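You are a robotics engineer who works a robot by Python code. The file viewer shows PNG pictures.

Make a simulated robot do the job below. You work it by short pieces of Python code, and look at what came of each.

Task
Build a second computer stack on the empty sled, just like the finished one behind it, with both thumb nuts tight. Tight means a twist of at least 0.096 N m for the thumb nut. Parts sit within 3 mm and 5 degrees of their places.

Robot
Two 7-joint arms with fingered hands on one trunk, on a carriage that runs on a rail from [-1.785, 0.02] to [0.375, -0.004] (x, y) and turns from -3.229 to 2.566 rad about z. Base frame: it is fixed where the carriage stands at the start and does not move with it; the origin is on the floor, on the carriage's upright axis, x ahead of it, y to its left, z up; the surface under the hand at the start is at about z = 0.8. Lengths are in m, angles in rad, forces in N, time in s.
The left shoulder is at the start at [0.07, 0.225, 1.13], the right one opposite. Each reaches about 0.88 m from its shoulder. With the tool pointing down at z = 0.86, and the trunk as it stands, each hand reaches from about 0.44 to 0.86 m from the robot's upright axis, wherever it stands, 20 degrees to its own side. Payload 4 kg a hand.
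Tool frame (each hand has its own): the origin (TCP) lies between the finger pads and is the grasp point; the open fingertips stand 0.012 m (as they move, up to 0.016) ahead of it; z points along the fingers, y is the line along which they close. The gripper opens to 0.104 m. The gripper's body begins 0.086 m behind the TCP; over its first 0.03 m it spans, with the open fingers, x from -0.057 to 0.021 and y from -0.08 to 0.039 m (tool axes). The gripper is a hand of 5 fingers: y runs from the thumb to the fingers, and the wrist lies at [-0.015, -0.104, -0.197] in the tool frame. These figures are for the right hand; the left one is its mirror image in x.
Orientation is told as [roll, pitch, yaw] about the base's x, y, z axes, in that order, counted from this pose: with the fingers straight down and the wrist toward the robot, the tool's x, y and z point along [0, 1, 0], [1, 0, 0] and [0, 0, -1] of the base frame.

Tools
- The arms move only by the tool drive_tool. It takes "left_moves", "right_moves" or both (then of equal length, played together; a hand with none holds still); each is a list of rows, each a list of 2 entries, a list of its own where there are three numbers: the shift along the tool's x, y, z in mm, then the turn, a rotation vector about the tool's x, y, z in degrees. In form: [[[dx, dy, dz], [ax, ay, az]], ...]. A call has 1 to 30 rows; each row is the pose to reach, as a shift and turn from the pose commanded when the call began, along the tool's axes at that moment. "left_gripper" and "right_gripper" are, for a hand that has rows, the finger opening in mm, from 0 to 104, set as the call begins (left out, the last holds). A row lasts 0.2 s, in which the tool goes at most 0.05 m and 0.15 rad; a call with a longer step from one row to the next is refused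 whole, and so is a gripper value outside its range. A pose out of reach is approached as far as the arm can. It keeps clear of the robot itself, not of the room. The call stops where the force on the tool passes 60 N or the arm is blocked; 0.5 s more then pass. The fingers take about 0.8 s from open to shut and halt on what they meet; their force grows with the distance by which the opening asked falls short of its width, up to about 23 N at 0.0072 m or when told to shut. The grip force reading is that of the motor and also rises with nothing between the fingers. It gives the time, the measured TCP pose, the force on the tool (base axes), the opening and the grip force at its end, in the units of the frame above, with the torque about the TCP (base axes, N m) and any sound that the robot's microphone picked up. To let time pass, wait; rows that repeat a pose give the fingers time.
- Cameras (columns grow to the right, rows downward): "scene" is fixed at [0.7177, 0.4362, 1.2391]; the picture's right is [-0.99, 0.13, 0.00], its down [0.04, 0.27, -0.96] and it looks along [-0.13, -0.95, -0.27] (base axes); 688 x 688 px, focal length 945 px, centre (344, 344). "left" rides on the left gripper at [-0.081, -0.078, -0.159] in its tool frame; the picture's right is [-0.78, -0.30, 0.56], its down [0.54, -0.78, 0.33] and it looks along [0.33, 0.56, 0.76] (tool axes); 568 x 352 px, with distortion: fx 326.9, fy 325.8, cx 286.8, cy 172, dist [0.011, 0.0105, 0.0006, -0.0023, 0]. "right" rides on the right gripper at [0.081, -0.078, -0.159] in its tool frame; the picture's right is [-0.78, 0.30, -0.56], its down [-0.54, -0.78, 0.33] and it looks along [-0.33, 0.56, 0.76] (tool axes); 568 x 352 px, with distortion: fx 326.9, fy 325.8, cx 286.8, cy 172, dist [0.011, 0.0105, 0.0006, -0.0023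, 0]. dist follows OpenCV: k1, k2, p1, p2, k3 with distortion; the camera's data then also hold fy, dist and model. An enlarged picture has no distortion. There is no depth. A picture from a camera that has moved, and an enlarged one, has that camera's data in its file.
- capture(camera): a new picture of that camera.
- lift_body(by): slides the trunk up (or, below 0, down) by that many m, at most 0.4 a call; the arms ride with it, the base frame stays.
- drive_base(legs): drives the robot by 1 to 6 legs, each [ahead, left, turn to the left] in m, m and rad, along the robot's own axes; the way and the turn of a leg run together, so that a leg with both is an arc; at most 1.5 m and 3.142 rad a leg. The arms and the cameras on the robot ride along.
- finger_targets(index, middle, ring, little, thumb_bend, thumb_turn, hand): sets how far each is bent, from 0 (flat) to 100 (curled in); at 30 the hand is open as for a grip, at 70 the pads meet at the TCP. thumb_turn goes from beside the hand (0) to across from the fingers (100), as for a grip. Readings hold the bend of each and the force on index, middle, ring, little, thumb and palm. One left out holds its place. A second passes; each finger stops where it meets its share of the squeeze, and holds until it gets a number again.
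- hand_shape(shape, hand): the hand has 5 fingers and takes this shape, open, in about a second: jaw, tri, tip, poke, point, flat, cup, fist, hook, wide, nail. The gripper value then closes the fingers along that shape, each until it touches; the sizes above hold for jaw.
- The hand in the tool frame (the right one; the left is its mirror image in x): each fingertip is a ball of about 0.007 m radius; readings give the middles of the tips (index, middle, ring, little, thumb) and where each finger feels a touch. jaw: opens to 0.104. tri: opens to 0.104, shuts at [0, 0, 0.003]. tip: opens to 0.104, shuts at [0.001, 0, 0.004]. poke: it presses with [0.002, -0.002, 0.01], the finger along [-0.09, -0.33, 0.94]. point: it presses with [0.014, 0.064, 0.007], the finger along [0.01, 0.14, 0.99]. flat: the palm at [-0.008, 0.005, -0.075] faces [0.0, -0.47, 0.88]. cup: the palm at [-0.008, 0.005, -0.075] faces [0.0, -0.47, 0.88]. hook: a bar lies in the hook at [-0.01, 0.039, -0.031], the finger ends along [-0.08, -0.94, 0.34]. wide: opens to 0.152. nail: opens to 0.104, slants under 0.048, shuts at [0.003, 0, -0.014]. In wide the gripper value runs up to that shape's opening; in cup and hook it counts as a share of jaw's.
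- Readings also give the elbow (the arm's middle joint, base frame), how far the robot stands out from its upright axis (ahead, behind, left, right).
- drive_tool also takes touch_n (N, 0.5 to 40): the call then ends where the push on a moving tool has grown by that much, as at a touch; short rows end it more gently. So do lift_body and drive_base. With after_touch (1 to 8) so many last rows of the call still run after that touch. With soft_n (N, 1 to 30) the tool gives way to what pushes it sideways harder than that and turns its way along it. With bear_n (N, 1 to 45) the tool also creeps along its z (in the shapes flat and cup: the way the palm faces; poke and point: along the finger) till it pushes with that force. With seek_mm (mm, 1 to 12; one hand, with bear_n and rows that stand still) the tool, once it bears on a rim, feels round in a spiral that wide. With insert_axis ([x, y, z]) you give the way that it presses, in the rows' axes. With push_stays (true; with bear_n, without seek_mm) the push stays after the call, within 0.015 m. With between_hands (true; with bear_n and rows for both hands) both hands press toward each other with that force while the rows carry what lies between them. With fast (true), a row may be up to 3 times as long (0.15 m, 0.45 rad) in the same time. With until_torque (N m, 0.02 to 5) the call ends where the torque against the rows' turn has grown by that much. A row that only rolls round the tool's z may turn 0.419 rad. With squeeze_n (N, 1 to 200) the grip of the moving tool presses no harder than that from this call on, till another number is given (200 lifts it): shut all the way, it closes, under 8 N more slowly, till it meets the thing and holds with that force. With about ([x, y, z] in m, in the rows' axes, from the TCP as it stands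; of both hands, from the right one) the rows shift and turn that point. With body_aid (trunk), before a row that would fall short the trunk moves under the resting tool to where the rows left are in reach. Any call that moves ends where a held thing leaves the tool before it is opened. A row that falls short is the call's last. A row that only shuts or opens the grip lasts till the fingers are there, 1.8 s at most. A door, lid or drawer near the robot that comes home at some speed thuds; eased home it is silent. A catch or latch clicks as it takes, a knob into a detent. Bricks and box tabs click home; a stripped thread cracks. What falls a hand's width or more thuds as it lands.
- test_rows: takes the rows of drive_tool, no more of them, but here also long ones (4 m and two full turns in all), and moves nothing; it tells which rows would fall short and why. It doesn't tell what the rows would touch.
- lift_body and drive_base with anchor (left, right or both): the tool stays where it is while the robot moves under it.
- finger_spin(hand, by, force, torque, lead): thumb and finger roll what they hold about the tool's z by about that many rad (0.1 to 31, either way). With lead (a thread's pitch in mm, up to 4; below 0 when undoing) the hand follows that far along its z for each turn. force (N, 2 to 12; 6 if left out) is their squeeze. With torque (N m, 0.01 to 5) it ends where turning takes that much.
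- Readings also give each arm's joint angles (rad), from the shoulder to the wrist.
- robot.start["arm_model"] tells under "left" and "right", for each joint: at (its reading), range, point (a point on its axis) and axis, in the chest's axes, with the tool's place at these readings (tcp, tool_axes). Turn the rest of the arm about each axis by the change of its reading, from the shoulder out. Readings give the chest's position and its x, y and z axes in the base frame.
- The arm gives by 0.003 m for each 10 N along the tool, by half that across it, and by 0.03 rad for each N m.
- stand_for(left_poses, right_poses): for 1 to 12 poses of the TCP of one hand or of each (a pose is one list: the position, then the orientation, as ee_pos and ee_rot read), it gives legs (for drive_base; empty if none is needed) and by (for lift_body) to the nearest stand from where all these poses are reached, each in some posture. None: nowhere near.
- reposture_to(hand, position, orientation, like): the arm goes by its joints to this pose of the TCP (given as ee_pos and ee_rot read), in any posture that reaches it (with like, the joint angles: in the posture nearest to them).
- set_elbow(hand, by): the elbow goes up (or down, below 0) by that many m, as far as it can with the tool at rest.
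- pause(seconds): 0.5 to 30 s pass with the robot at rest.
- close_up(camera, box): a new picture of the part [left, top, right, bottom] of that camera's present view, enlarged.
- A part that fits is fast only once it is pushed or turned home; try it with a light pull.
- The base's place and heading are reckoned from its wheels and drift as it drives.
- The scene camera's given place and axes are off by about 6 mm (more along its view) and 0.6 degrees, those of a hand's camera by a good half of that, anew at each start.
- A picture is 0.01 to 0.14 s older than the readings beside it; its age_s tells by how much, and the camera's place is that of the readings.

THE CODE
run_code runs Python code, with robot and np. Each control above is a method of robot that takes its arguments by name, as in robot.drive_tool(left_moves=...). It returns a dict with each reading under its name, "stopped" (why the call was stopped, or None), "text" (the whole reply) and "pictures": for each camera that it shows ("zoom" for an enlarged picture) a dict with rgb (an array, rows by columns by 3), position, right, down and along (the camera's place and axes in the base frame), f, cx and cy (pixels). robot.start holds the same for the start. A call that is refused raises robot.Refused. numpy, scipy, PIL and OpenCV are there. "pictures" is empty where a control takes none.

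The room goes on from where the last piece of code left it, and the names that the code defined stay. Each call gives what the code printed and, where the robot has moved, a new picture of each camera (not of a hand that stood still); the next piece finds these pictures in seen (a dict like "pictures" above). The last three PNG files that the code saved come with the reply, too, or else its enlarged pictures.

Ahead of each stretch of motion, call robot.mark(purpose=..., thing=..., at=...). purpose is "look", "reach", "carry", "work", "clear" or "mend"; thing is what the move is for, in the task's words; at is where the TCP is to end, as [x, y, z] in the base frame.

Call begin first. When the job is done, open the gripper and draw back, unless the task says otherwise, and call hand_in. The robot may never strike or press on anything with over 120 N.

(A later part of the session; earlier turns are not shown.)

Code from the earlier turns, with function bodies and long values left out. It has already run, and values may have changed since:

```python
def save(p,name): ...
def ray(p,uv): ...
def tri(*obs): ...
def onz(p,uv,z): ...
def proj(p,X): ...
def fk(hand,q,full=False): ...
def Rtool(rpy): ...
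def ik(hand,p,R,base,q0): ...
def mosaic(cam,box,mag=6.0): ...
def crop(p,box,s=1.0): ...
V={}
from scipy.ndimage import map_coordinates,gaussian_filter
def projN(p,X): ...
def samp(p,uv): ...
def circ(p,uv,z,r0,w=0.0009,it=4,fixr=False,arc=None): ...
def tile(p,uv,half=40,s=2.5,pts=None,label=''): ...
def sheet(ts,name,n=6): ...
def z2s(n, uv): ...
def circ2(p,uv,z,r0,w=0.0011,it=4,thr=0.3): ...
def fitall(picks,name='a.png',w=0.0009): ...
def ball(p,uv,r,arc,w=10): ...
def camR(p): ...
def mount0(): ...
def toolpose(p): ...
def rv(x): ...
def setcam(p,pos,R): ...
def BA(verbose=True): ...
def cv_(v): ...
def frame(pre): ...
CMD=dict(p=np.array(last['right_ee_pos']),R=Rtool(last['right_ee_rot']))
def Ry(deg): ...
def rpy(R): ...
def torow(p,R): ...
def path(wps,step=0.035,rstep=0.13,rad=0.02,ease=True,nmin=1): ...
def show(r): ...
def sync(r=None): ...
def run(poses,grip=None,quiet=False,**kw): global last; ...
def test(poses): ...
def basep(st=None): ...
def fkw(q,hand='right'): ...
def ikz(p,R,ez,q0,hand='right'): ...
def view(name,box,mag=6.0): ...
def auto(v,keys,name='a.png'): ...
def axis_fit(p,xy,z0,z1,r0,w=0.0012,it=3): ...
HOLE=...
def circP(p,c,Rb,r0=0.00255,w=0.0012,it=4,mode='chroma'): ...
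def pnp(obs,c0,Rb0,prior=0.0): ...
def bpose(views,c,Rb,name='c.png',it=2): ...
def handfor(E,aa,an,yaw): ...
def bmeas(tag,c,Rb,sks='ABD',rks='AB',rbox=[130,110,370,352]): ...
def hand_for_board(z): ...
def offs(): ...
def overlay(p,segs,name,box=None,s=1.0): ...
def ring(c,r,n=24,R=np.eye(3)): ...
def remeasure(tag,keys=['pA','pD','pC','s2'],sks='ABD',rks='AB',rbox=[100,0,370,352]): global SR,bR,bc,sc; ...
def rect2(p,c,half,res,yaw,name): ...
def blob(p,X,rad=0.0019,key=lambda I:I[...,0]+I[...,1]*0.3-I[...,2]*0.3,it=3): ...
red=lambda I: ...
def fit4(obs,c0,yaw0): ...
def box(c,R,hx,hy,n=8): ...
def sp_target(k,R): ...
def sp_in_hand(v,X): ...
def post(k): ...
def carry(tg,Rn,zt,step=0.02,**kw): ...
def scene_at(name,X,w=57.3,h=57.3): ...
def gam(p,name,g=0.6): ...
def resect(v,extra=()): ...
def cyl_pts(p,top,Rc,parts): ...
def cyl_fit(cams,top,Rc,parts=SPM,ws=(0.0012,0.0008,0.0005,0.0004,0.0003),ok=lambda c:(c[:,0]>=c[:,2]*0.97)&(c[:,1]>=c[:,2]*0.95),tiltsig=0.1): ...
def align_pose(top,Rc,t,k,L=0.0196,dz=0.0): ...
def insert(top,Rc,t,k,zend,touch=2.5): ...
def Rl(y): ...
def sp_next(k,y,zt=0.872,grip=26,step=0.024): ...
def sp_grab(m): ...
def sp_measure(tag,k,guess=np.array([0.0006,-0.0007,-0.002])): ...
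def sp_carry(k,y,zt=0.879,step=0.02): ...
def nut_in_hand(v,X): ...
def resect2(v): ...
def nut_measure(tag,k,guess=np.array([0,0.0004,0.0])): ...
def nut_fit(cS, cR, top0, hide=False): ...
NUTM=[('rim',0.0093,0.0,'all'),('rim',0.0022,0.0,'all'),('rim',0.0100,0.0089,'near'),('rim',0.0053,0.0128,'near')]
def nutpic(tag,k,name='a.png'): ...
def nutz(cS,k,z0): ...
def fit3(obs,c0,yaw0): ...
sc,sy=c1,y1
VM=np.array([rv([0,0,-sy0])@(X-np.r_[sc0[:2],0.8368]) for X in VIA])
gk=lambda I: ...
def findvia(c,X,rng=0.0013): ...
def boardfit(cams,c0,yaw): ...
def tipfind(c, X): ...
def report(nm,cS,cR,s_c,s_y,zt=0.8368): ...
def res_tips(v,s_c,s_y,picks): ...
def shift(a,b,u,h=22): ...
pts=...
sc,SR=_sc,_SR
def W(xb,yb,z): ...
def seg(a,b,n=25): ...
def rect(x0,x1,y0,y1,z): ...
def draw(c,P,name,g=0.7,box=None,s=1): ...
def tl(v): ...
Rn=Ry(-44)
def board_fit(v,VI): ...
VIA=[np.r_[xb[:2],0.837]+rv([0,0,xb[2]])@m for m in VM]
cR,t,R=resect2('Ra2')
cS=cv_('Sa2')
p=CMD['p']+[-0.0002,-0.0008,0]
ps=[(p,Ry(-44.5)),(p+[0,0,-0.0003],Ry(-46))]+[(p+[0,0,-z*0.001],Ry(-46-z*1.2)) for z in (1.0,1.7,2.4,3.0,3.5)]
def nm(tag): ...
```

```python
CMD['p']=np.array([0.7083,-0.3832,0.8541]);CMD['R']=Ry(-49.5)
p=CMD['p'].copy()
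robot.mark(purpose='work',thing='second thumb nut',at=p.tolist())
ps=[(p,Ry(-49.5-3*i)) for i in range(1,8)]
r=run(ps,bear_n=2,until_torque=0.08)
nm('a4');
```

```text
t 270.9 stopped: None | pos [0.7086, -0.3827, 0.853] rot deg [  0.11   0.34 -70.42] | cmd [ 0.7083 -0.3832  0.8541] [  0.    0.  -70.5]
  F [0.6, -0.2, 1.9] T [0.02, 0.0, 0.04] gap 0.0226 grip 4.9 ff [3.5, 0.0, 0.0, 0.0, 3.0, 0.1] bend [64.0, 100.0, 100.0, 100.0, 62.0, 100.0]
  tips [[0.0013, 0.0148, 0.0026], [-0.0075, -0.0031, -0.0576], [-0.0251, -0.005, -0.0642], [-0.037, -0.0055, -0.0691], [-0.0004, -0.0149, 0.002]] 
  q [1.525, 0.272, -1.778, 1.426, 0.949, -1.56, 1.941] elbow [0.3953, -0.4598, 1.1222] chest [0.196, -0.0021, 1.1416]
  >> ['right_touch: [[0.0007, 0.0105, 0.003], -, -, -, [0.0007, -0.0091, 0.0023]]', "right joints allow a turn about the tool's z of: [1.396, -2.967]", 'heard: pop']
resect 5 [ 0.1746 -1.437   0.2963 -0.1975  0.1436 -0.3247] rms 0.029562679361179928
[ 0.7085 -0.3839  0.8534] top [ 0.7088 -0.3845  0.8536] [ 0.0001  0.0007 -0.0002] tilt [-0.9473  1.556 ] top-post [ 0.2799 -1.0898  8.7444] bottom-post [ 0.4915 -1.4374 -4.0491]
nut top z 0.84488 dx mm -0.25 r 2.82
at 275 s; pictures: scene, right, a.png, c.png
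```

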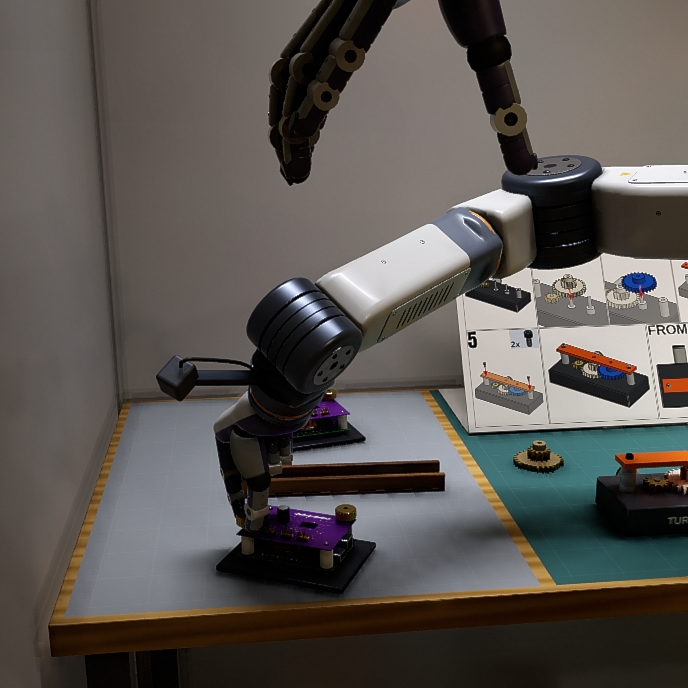

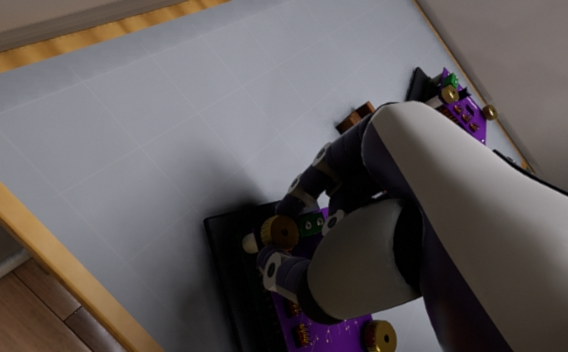

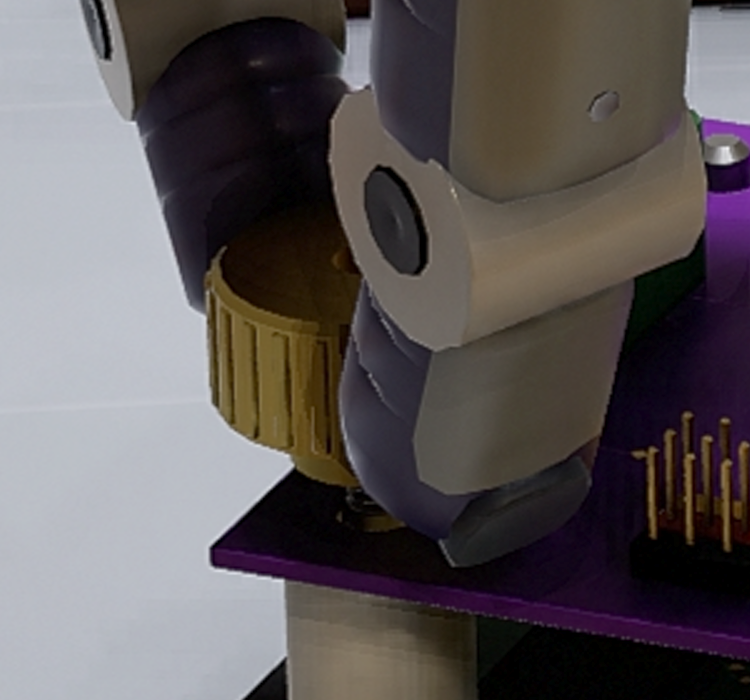

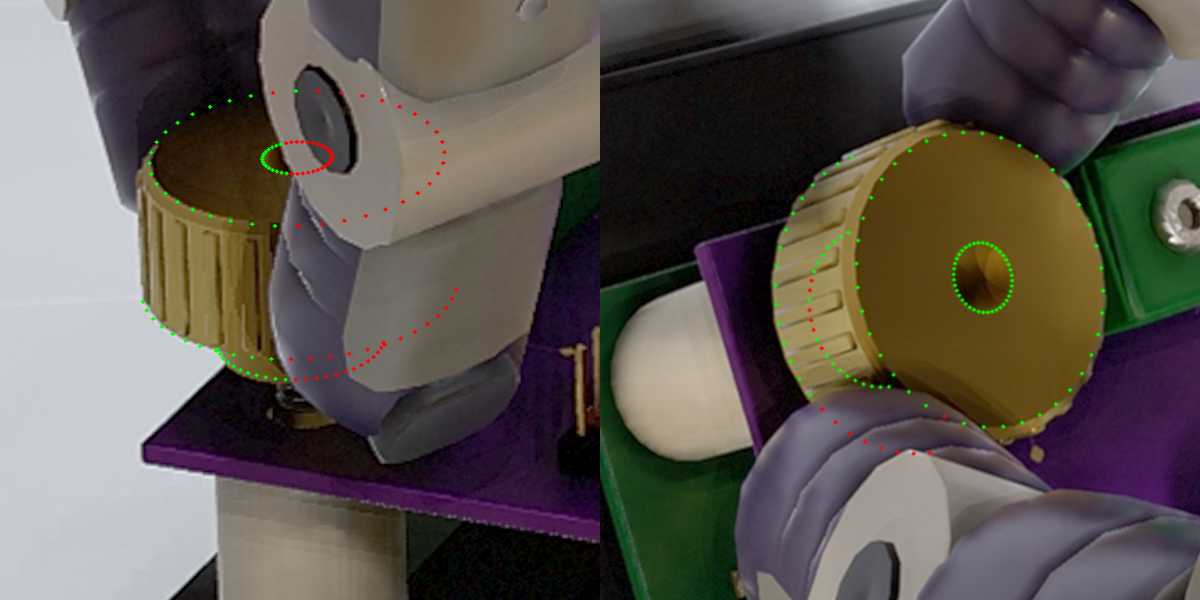

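```python
CMD['p']=np.array([0.7083,-0.3832,0.8538])
Rk=CMD['R'].copy();p0=CMD['p'].copy()
AX=p0[:2]+(Rk@np.array([0.0001,0.0005,0]))[:2]   # nut axis in commanded coordinates
NAIL=np.array([0.0025,0.0245,0.012])
u0=(Rk@np.array([0,1.,0]))[:2]
tg=np.r_[AX+0.006*u0,0.8542+0.0018]-Rk@NAIL
robot.mark(purpose='reach',thing='second thumb nut',at=tg.tolist())
ps=[(p0+[0,0,0.0005],Rk),(p0+[0,0,0.001],Rk),(p0+[0,0,0.004],Rk),(p0+[0,0,0.011],Rk),(np.r_[p0[:2]*0.85+tg[:2]*0.15,tg[2]+0.0025],Rk),(np.r_[p0[:2]*0.4+tg[:2]*0.6,tg[2]+0.003],Rk),(tg+[0,0,0.0015],Rk),(tg,Rk)]
r=run(ps,grip=32)
cS=scene_at('Sa5',post('A')+[0,0,0.008]);gam(crop(cS,[144,154,544,534],2.2),'a.png',0.7);nutz(cS,'A',0.855)
view('Ra5',[180,130,380,312],5.0);gam(V['Ra5'],'b.png',0.7)
print(nut_in_hand('Ra5',np.r_[post('A')[:2],0.8542]))
```

```text
t 278.3 stopped: None | pos [0.7005, -0.3662, 0.8667] rot deg [  0.11   0.23 -70.42] | cmd [ 0.7   -0.367  0.868] [  0.    0.  -70.5]
  F [0.6, -0.2, 1.3] T [-0.01, -0.04, 0.02] gap 0.0296 grip 0.0 ff [0.8, 0.1, 0.0, 0.0, 0.0, 0.1] bend [57.0, 93.0, 95.0, 96.0, 59.0, 100.0]
  tips [[0.0002, 0.0226, 0.0039], [-0.0087, -0.0043, -0.0467], [-0.0253, -0.0071, -0.0547], [-0.0358, -0.0083, -0.0616], [-0.0002, -0.0233, 0.0034]] 
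  q [1.539, 0.269, -1.758, 1.484, 0.96, -1.616, 1.972] elbow [0.3951, -0.4573, 1.1314] chest [0.1959, -0.0021, 1.1416]
  >> ['right_touch: [[0.0036, 0.0242, 0.0126], -, -, -, -]', "right joints allow a turn about the tool's z of: [1.571, -3.142]"]
nut top z 0.85125 dx mm -0.95 r 3.44
nut top [ 0.7089 -0.3831  0.8542] r 2.28 in tool [0.0024 0.0191 0.0124]
[0.0024 0.0191 0.0124]
at 279 s; pictures: scene, right, a.png, b.png, c.png
```

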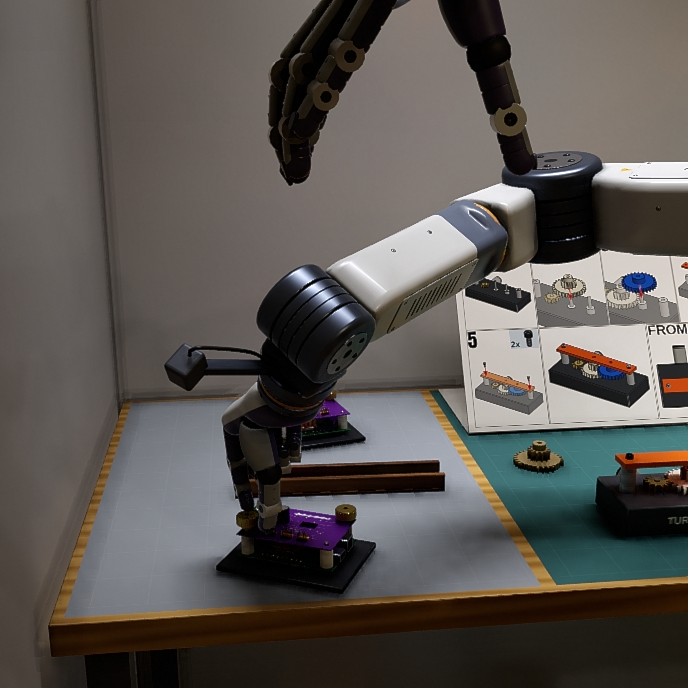

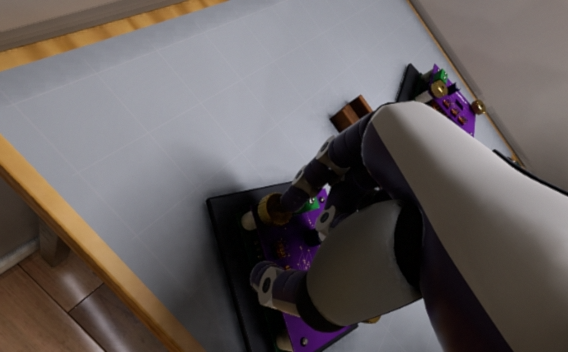

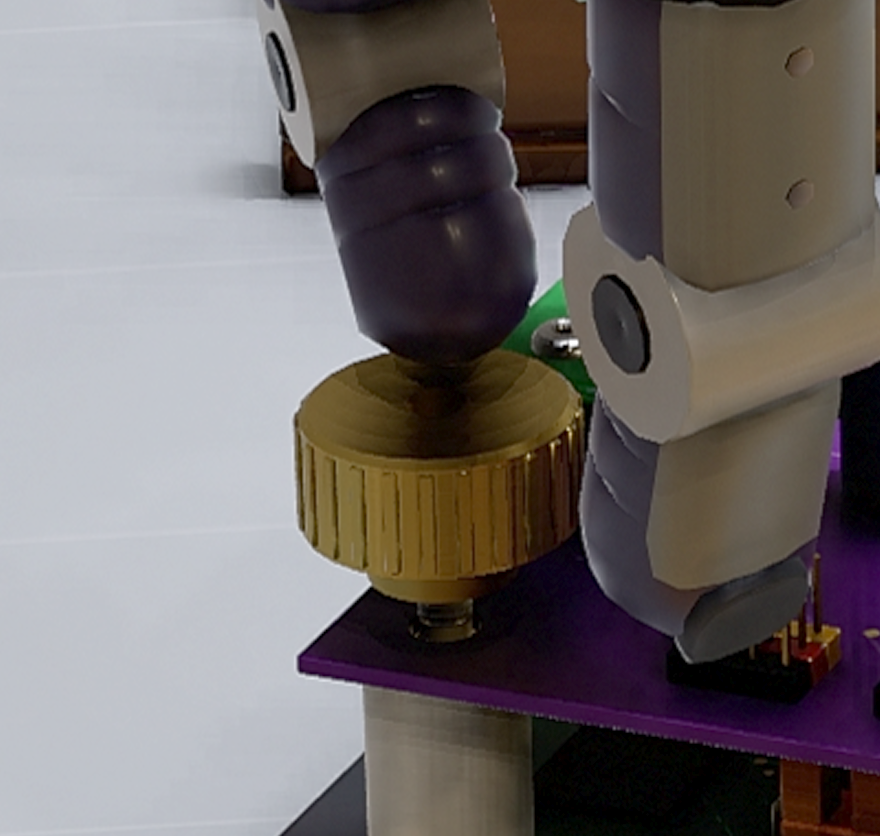

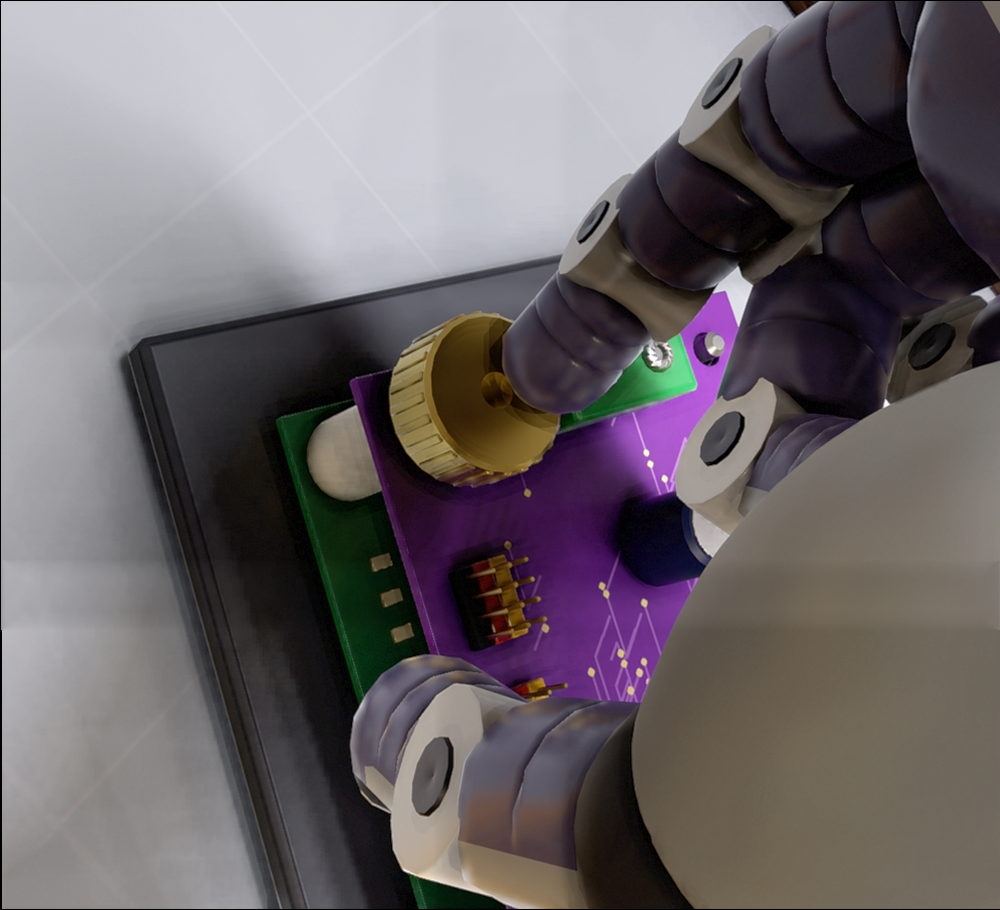

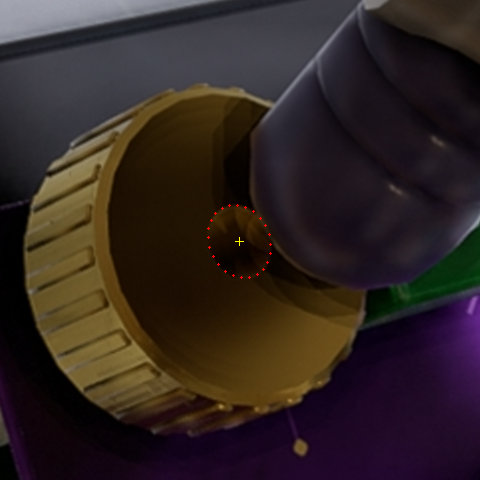

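```python
def prof(c,k='A'):
    P=post(k);a0=np.arctan2(*(c['position']-P)[[1,0]])
    an=a0+np.radians(np.linspace(-65,10,60));zs=np.arange(0.838,0.8585,0.00002)
    Q=np.stack(np.broadcast_arrays(P[0]+0.0099*np.cos(an)[None,:],P[1]+0.0099*np.sin(an)[None,:],zs[:,None]),-1)
    return zs,np.log(samp(c,projN(c,Q))[...,:2].mean((1,2))+8)
def dz(a,b):
    zs,A=prof(a);_,B=prof(b)
    from scipy.ndimage import gaussian_filter1d as g1
    A=np.abs(g1(A,4,order=1));B=np.abs(g1(B,4,order=1));m=(zs>0.8442)&(zs<0.8552);i=np.where(m)[0]
    sc_=[(np.dot(A[i],B[i-s]),s) for s in range(-20,260)];return max(sc_)[1]*0.02
print('a3->a5',dz(cv_('Sa3'),cv_('Sa5')))
rv0=(Rk@np.array([0.0012,0.0051,0]))[:2];CC=CMD['p'][:2]-rv0;TH=np.arctan2(rv0[1],rv0[0])
def crank(n,r0,r1,per=12,**kw):
    global TH
    z=CMD['p'][2];ps=[]
    for i in range(1,n+1):
        a=TH-2*np.pi*i/per;rr=r1+(r0-r1)*max(0,1-i/3)
        ps.append((np.r_[CC+rr*np.array([np.cos(a),np.sin(a)]),z],Rk))
    TH=a
    return run(ps,**kw)
robot.mark(purpose='work',thing='second thumb nut',at=CMD['p'].tolist())
r=crank(12,0.0052,0.0062,bear_n=2.5)
cS=scene_at('Sa6',post('A')+[0,0,0.008]);gam(crop(cS,[144,154,544,534],2.2),'a.png',0.7)
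print('down mm',dz(cv_('Sa3'),cS))
view('Ra6',[180,130,380,312],5.0);gam(V['Ra6'],'b.png',0.7)
print(nut_in_hand('Ra6',np.r_[post('A')[:2],0.8535]))
```

```text
a3->a5 0.02
t 282.1 stopped: None | pos [0.7009, -0.3667, 0.8664] rot deg [  0.23   0.06 -70.36] | cmd [ 0.7005 -0.3678  0.868 ] [  0.    0.  -70.5]
  F [0.5, 1.6, 3.3] T [-0.04, -0.07, -0.01] gap 0.029 grip 0.1 ff [3.2, 0.0, 0.1, 0.0, 0.0, 0.1] bend [58.0, 93.0, 95.0, 96.0, 59.0, 100.0]
  tips [[-0.0001, 0.0225, 0.0038], [-0.0087, -0.0043, -0.0467], [-0.0253, -0.0071, -0.0547], [-0.0358, -0.0083, -0.0616], [-0.0002, -0.0233, 0.0034]] 
  q [1.532, 0.267, -1.747, 1.48, 0.949, -1.621, 1.967] elbow [0.398, -0.4569, 1.123] chest [0.1955, -0.0018, 1.1416]
  >> ['right_touch: [[0.0025, 0.0244, 0.0127], -, -, -, -]', "right joints allow a turn about the tool's z of: [1.571, -3.142]"]
down mm 0.0
nut top [ 0.7087 -0.3834  0.8535] r 2.29 in tool [0.0019 0.0186 0.0127]
[0.0019 0.0186 0.0127]
at 286 s; pictures: scene, a.png, b.png, c.png
```

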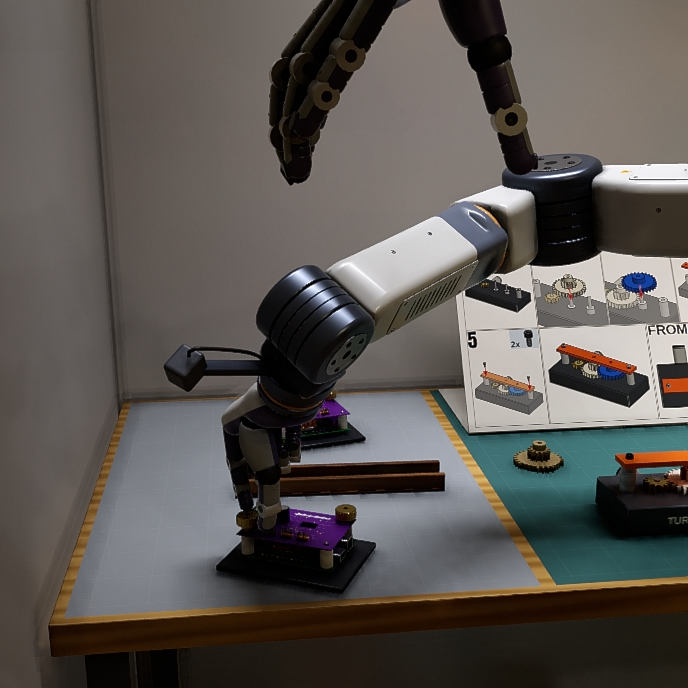

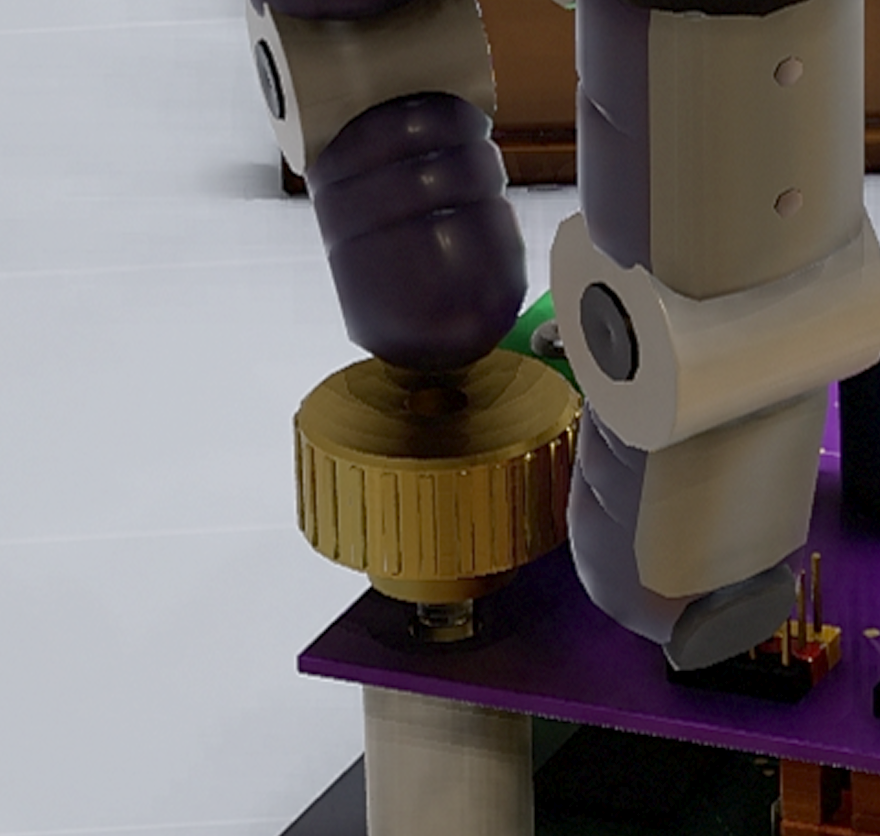

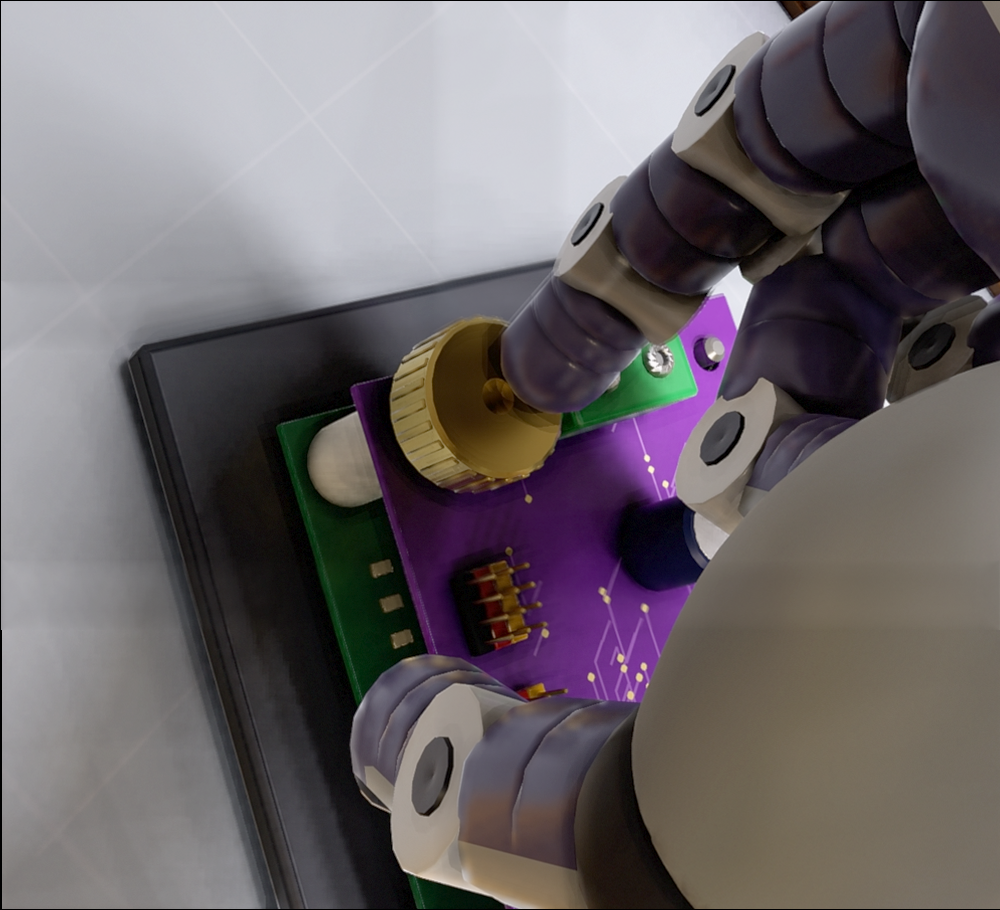

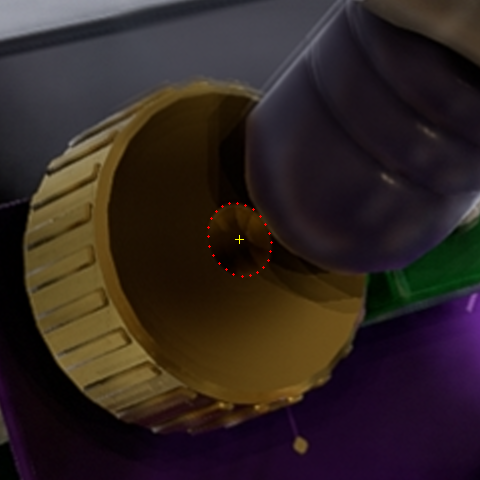

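```python
t,R=toolpose(V['Ra6']);nh=nut_in_hand('Ra6',np.r_[post('A')[:2],t[2]-0.0124])
CMD['p']=np.r_[post('A')[:2],0.8656]-np.r_[(Rk@nh)[:2],0]-[0.0001,0.0002,0]
print(CMD['p'])
Rs=Ry(-59.6);E_=0.0022
tg=np.r_[post('A')[:2],0.8564]+Rs@np.array([E_,-0.0002,0])
robot.mark(purpose='reach',thing='second thumb nut',at=tg.tolist())
p0=CMD['p'].copy()
ps=[(p0+[0,0,0.003],Rk),(np.r_[p0[:2]*0.6+tg[:2]*0.4,0.8692],Ry(-66)),(np.r_[p0[:2]*0.15+tg[:2]*0.85,0.8685],Ry(-61)),(np.r_[tg[:2],0.864],Rs),(tg+[0,0,0.002],Rs),(tg,Rs)]
r=run(ps)
cS=scene_at('Sa7',post('A')+[0,0,0.008]);gam(crop(cS,[144,154,544,534],2.2),'a.png',0.7);nutz(cS,'A',0.855)
view('Ra7',[180,170,380,352],5.0);gam(V['Ra7'],'b.png',0.7)
cR,t,R=resect2('Ra7');X=np.r_[post('A')[:2],0.8542]
u,cc,rr,E=circ(cR,projN(cR,X),X[2],0.0022,w=0.0018,it=6);print(t,cc,R.T@(cc-t))
print(nut_in_hand('Ra7',X))
```

```text
nut top [ 0.7088 -0.3832  0.8538] r 2.28 in tool [0.002  0.0184 0.0124]
[ 0.7004 -0.3669  0.8656]
t 288.5 stopped: None | pos [0.7106, -0.3846, 0.8571] rot deg [ -0.11   0.06 -59.82] | cmd [ 0.7104 -0.3821  0.8564] [  0.    0.  -59.6]
  F [0.2, 0.2, 0.4] T [0.02, 0.02, -0.04] gap 0.0303 grip 0.1 ff [0.1, 0.0, 0.1, 0.1, 0.0, 0.0] bend [56.0, 93.0, 95.0, 96.0, 58.0, 100.0]
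  tips [[0.0006, 0.0229, 0.0039], [-0.0087, -0.0043, -0.0467], [-0.0253, -0.0071, -0.0547], [-0.0358, -0.0083, -0.0616], [-0.0002, -0.0233, 0.0034]] 
  q [1.52, 0.323, -1.763, 1.485, 0.899, -1.477, 1.792] elbow [0.3812, -0.4743, 1.1193] chest [0.1958, -0.0022, 1.1416]
  >> ["right joints allow a turn about the tool's z of: [1.571, -2.793]"]
nut top z 0.85417 dx mm 0.14 r 2.24
resect 6 [ 0.39    0.3314 -0.7076 -0.1017 -0.2561 -1.1639] rms 0.031411893488934924
[ 0.7108 -0.3838  0.8562] [ 0.709  -0.3842  0.8542] [-0.0018 -0.0005  0.002 ]
nut top [ 0.7084 -0.3851  0.8542] r 2.29 in tool [-0.0022 -0.0002  0.0027]
[-0.0022 -0.0002  0.0027]
at 289 s; pictures: scene, right, a.png, b.png, c.png
```

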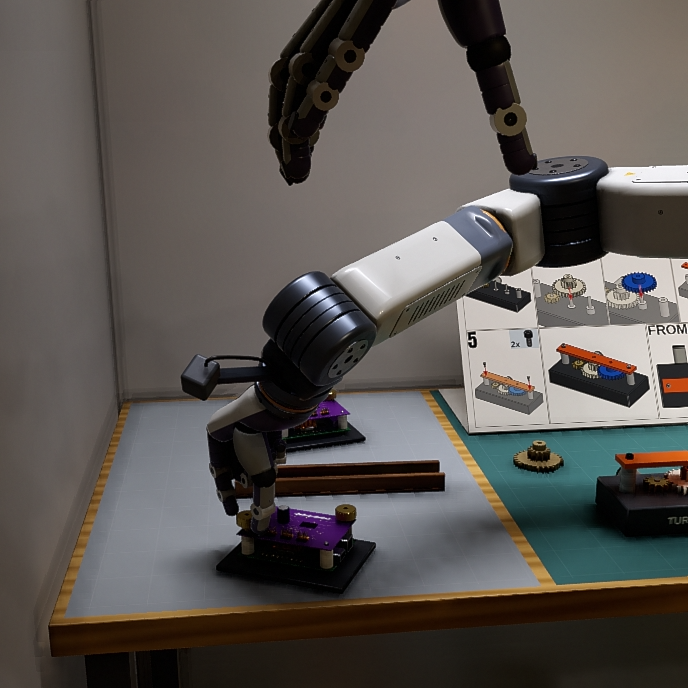

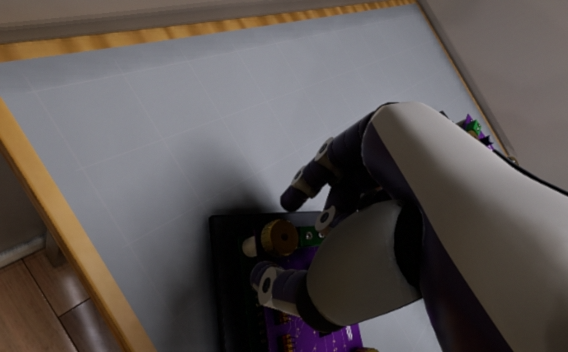

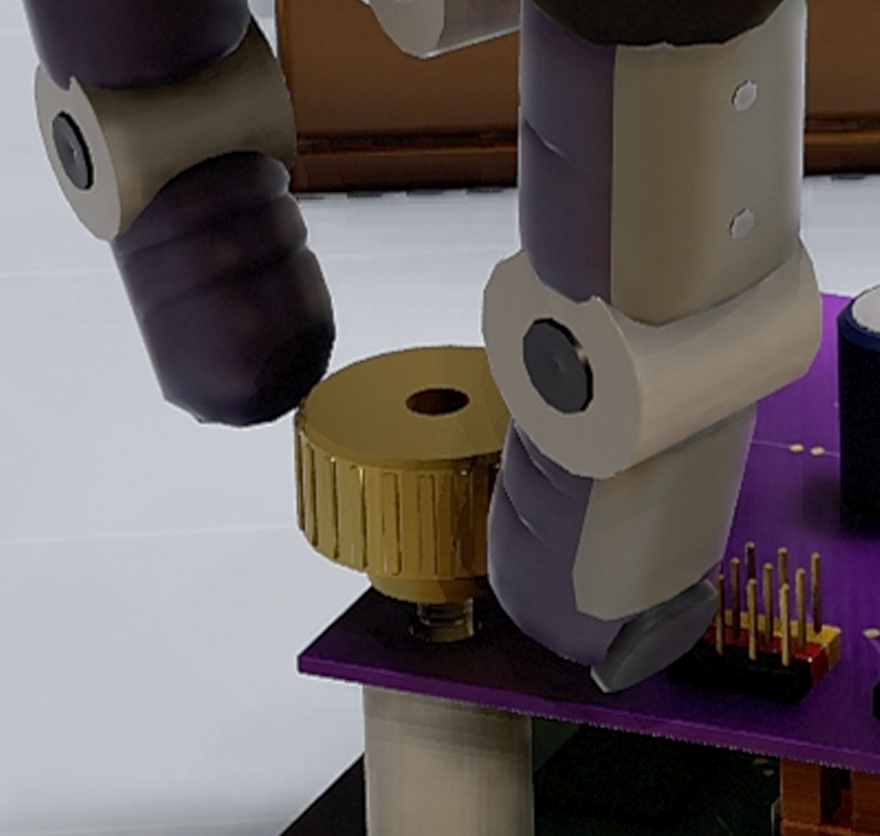

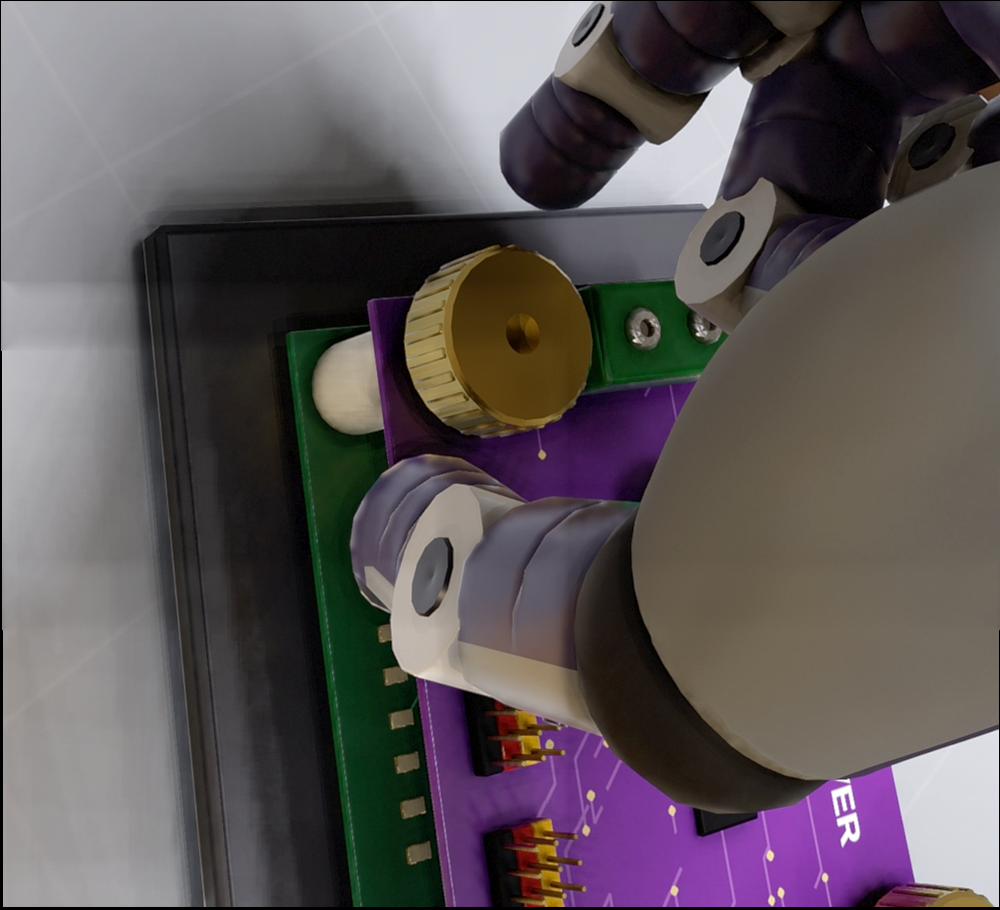

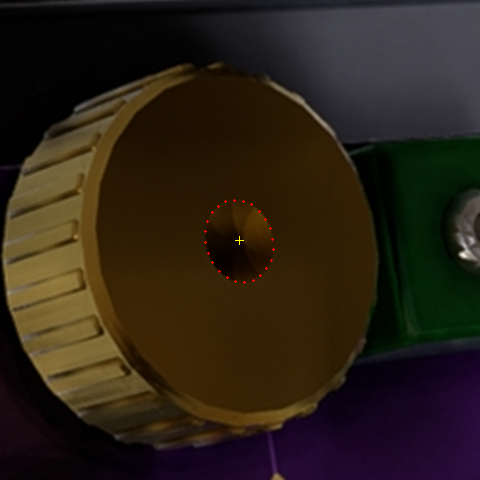

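```python
robot.mark(purpose='work',thing='second thumb nut',at=(CMD['p']+[0,0,-0.0005]).tolist())
r=robot.finger_spin(hand='right',by=3.5,force=5,lead=1.0);last=r;show(r)
def chk(tag,ref='Sx6'):
    cQ=scene_at('Sx'+tag,np.r_[sc[:2],0.84],w=110,h=110)
    print({k:shift(cv_(ref),cQ,u) for k,u in {'plateL':(185,925),'plateF':(930,1070),'nutC':(945,575),'corner A':(305,722),'corner D':(860,812)}.items()})
    cS=scene_at('Sa'+tag,post('A')+[0,0,0.008]);gam(crop(cS,[144,154,544,534],2.2),'a.png',0.7);nutz(cS,'A',0.855);print('down',dz(cv_('Sa7'),cS))
    view('Ra'+tag,[180,170,380,352],5.0);gam(V['Ra'+tag],'b.png',0.7)
chk('8')
```

```text
t 307.4 stopped: it turns too hard, or the strokes slip, at about 0.13 N m | pos [0.7109, -0.3828, 0.8552] rot deg [  0.     0.06 -59.7 ] | cmd [ 0.7104 -0.3821  0.8564] [  0.    0.  -59.6]
  F [-0.2, -0.1, 0.0] T [0.01, -0.03, 0.01] gap 0.0178 grip 0.1 ff [0.0, 0.1, 0.0, 0.1, 0.0, 0.0] bend [62.0, 94.0, 96.0, 97.0, 65.0, 100.0]
  tips [[0.0078, 0.0167, 0.0053], [-0.0082, -0.0027, -0.0496], [-0.0252, -0.0073, -0.0567], [-0.0361, -0.0066, -0.0634], [-0.0068, -0.0184, 0.0035]] 
  q [1.518, 0.325, -1.763, 1.489, 0.895, -1.473, 1.792] elbow [0.3794, -0.4746, 1.1196] chest [0.1959, -0.0021, 1.1416]
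  >> ['right_mean force: [0.82, -0.84, 0.15]', 'fingers rolled: 3.403', 'strokes: 8', 'stopped: it turns too hard, or the strokes slip, at about 0.13 N m']
{'plateL': [-0.8899999856948853, -8.260000228881836], 'plateF': [-1.2799999713897705, -2.190000057220459], 'nutC': None, 'corner A': None, 'corner D': None}
nut top z 0.85857 dx mm -0.66 r 1.76
down 1.46
at 308 s; pictures: scene, right, a.png, b.png
```

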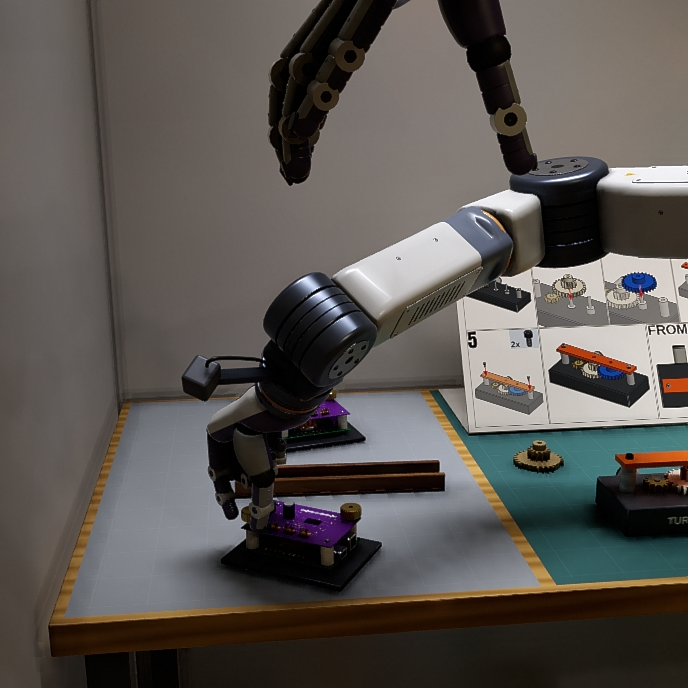

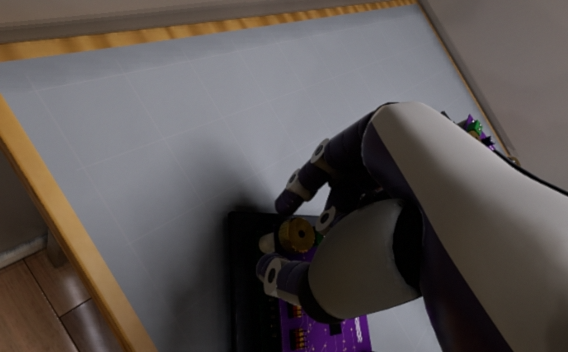

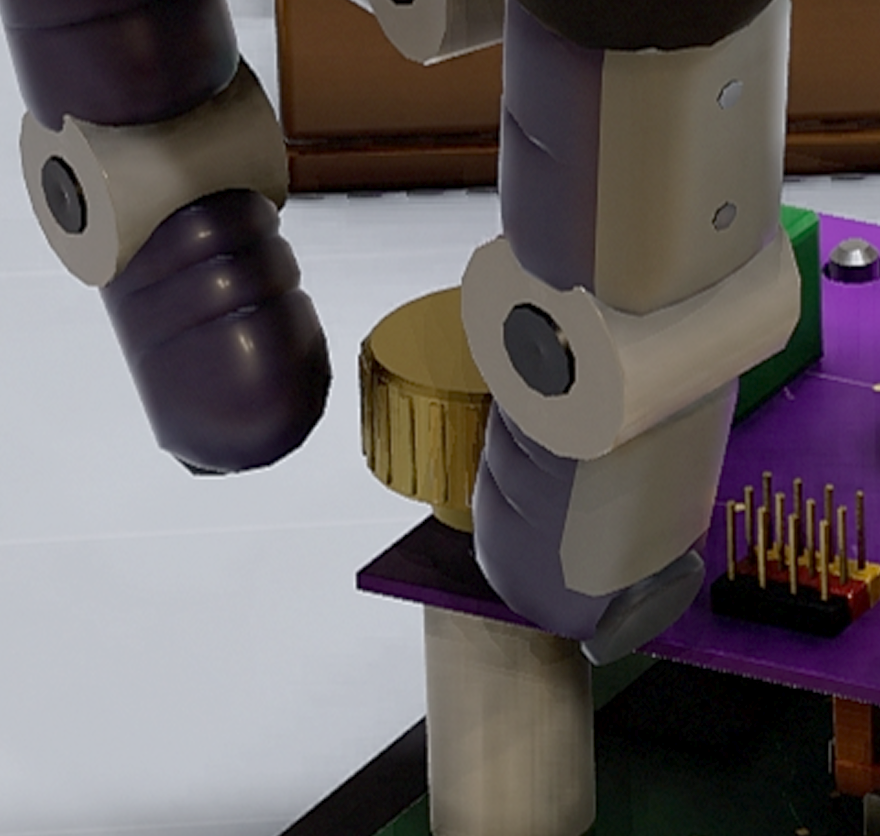

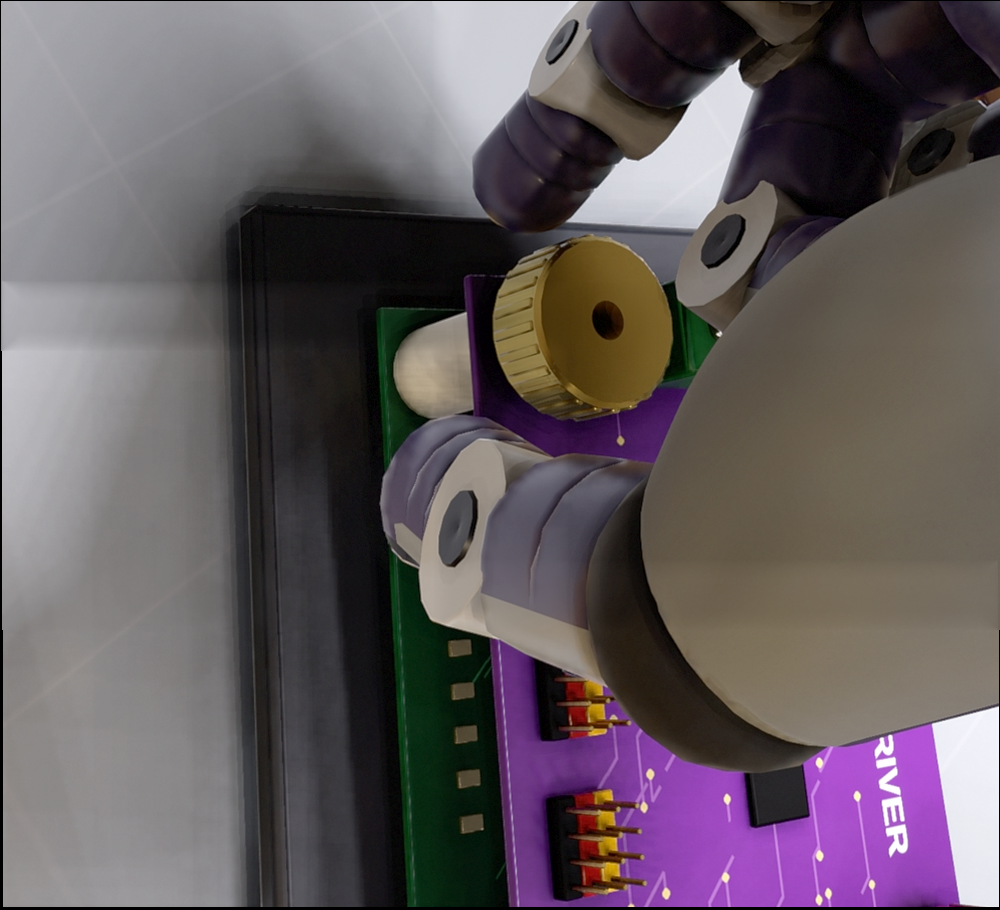

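```python
cQ=cv_('Sx8');gam(cQ,'a.png',0.8)
# first guess from the hand view, then via fit in the scene view
t,R=toolpose(V['Ra8']);c=cv_('Ra8')
XA=onz(c,np.array([607,320.]),0.8537);print('nut A approx',XA,XA-post('A'))
from scipy.ndimage import map_coordinates
G=gaussian_filter(cQ['rgb'][...,1].astype(float),1.5)-gaussian_filter(cQ['rgb'][...,1].astype(float),8)
best=[]
VMa=np.array(VM)
for dyaw in np.radians(np.arange(-8,4,0.25)):
    Rb=rv([0,0,sy+dyaw]);base=(Rb@VMa.T).T
    c0=XA[:2]-(Rb@HOLE['A'])[:2]
    for dx in np.arange(-0.003,0.003,0.00025):
        for dy in np.arange(-0.004,0.004,0.0004):
            P=base+np.r_[c0+[dx,dy],0.837];u=projN(cQ,P)
            best.append((np.minimum(map_coordinates(G,[u[:,1],u[:,0]],order=1),40).sum(),dyaw,c0+[dx,dy]))
best.sort(key=lambda b:-b[0]);print(best[:3])
sc_prev,sy_prev=sc.copy(),sy
sy=sy+best[0][1];SR=rv([0,0,sy]);sc=np.r_[best[0][2],sc[2:]]
VIA=[np.r_[sc[:2],0.837]+SR@m for m in VM];xb=board_fit('Sx8',VIA);print(xb[:2],np.degrees(xb[2]))
VIA=[np.r_[xb[:2],0.837]+rv([0,0,xb[2]])@m for m in VM]
```

```text
nut A approx [ 0.7038 -0.3934  0.8537] [-0.0048 -0.01    0.0088]
[(np.float64(648.3959730764939), np.float64(-0.08726646259971647), array([ 0.6566, -0.395 ])), (np.float64(644.4778965208404), np.float64(-0.08290313946973066), array([ 0.6566, -0.3952])), (np.float64(642.1352661923293), np.float64(-0.07853981633974483), array([ 0.6566, -0.395 ]))]
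Sx8 centre off mm [0.3094 0.1187 0.    ] yaw -0.0495984651737719 inl 16 17
[ 0.6569 -0.395 ] -32.67148171441269
at 308 s; pictures: a.png
```

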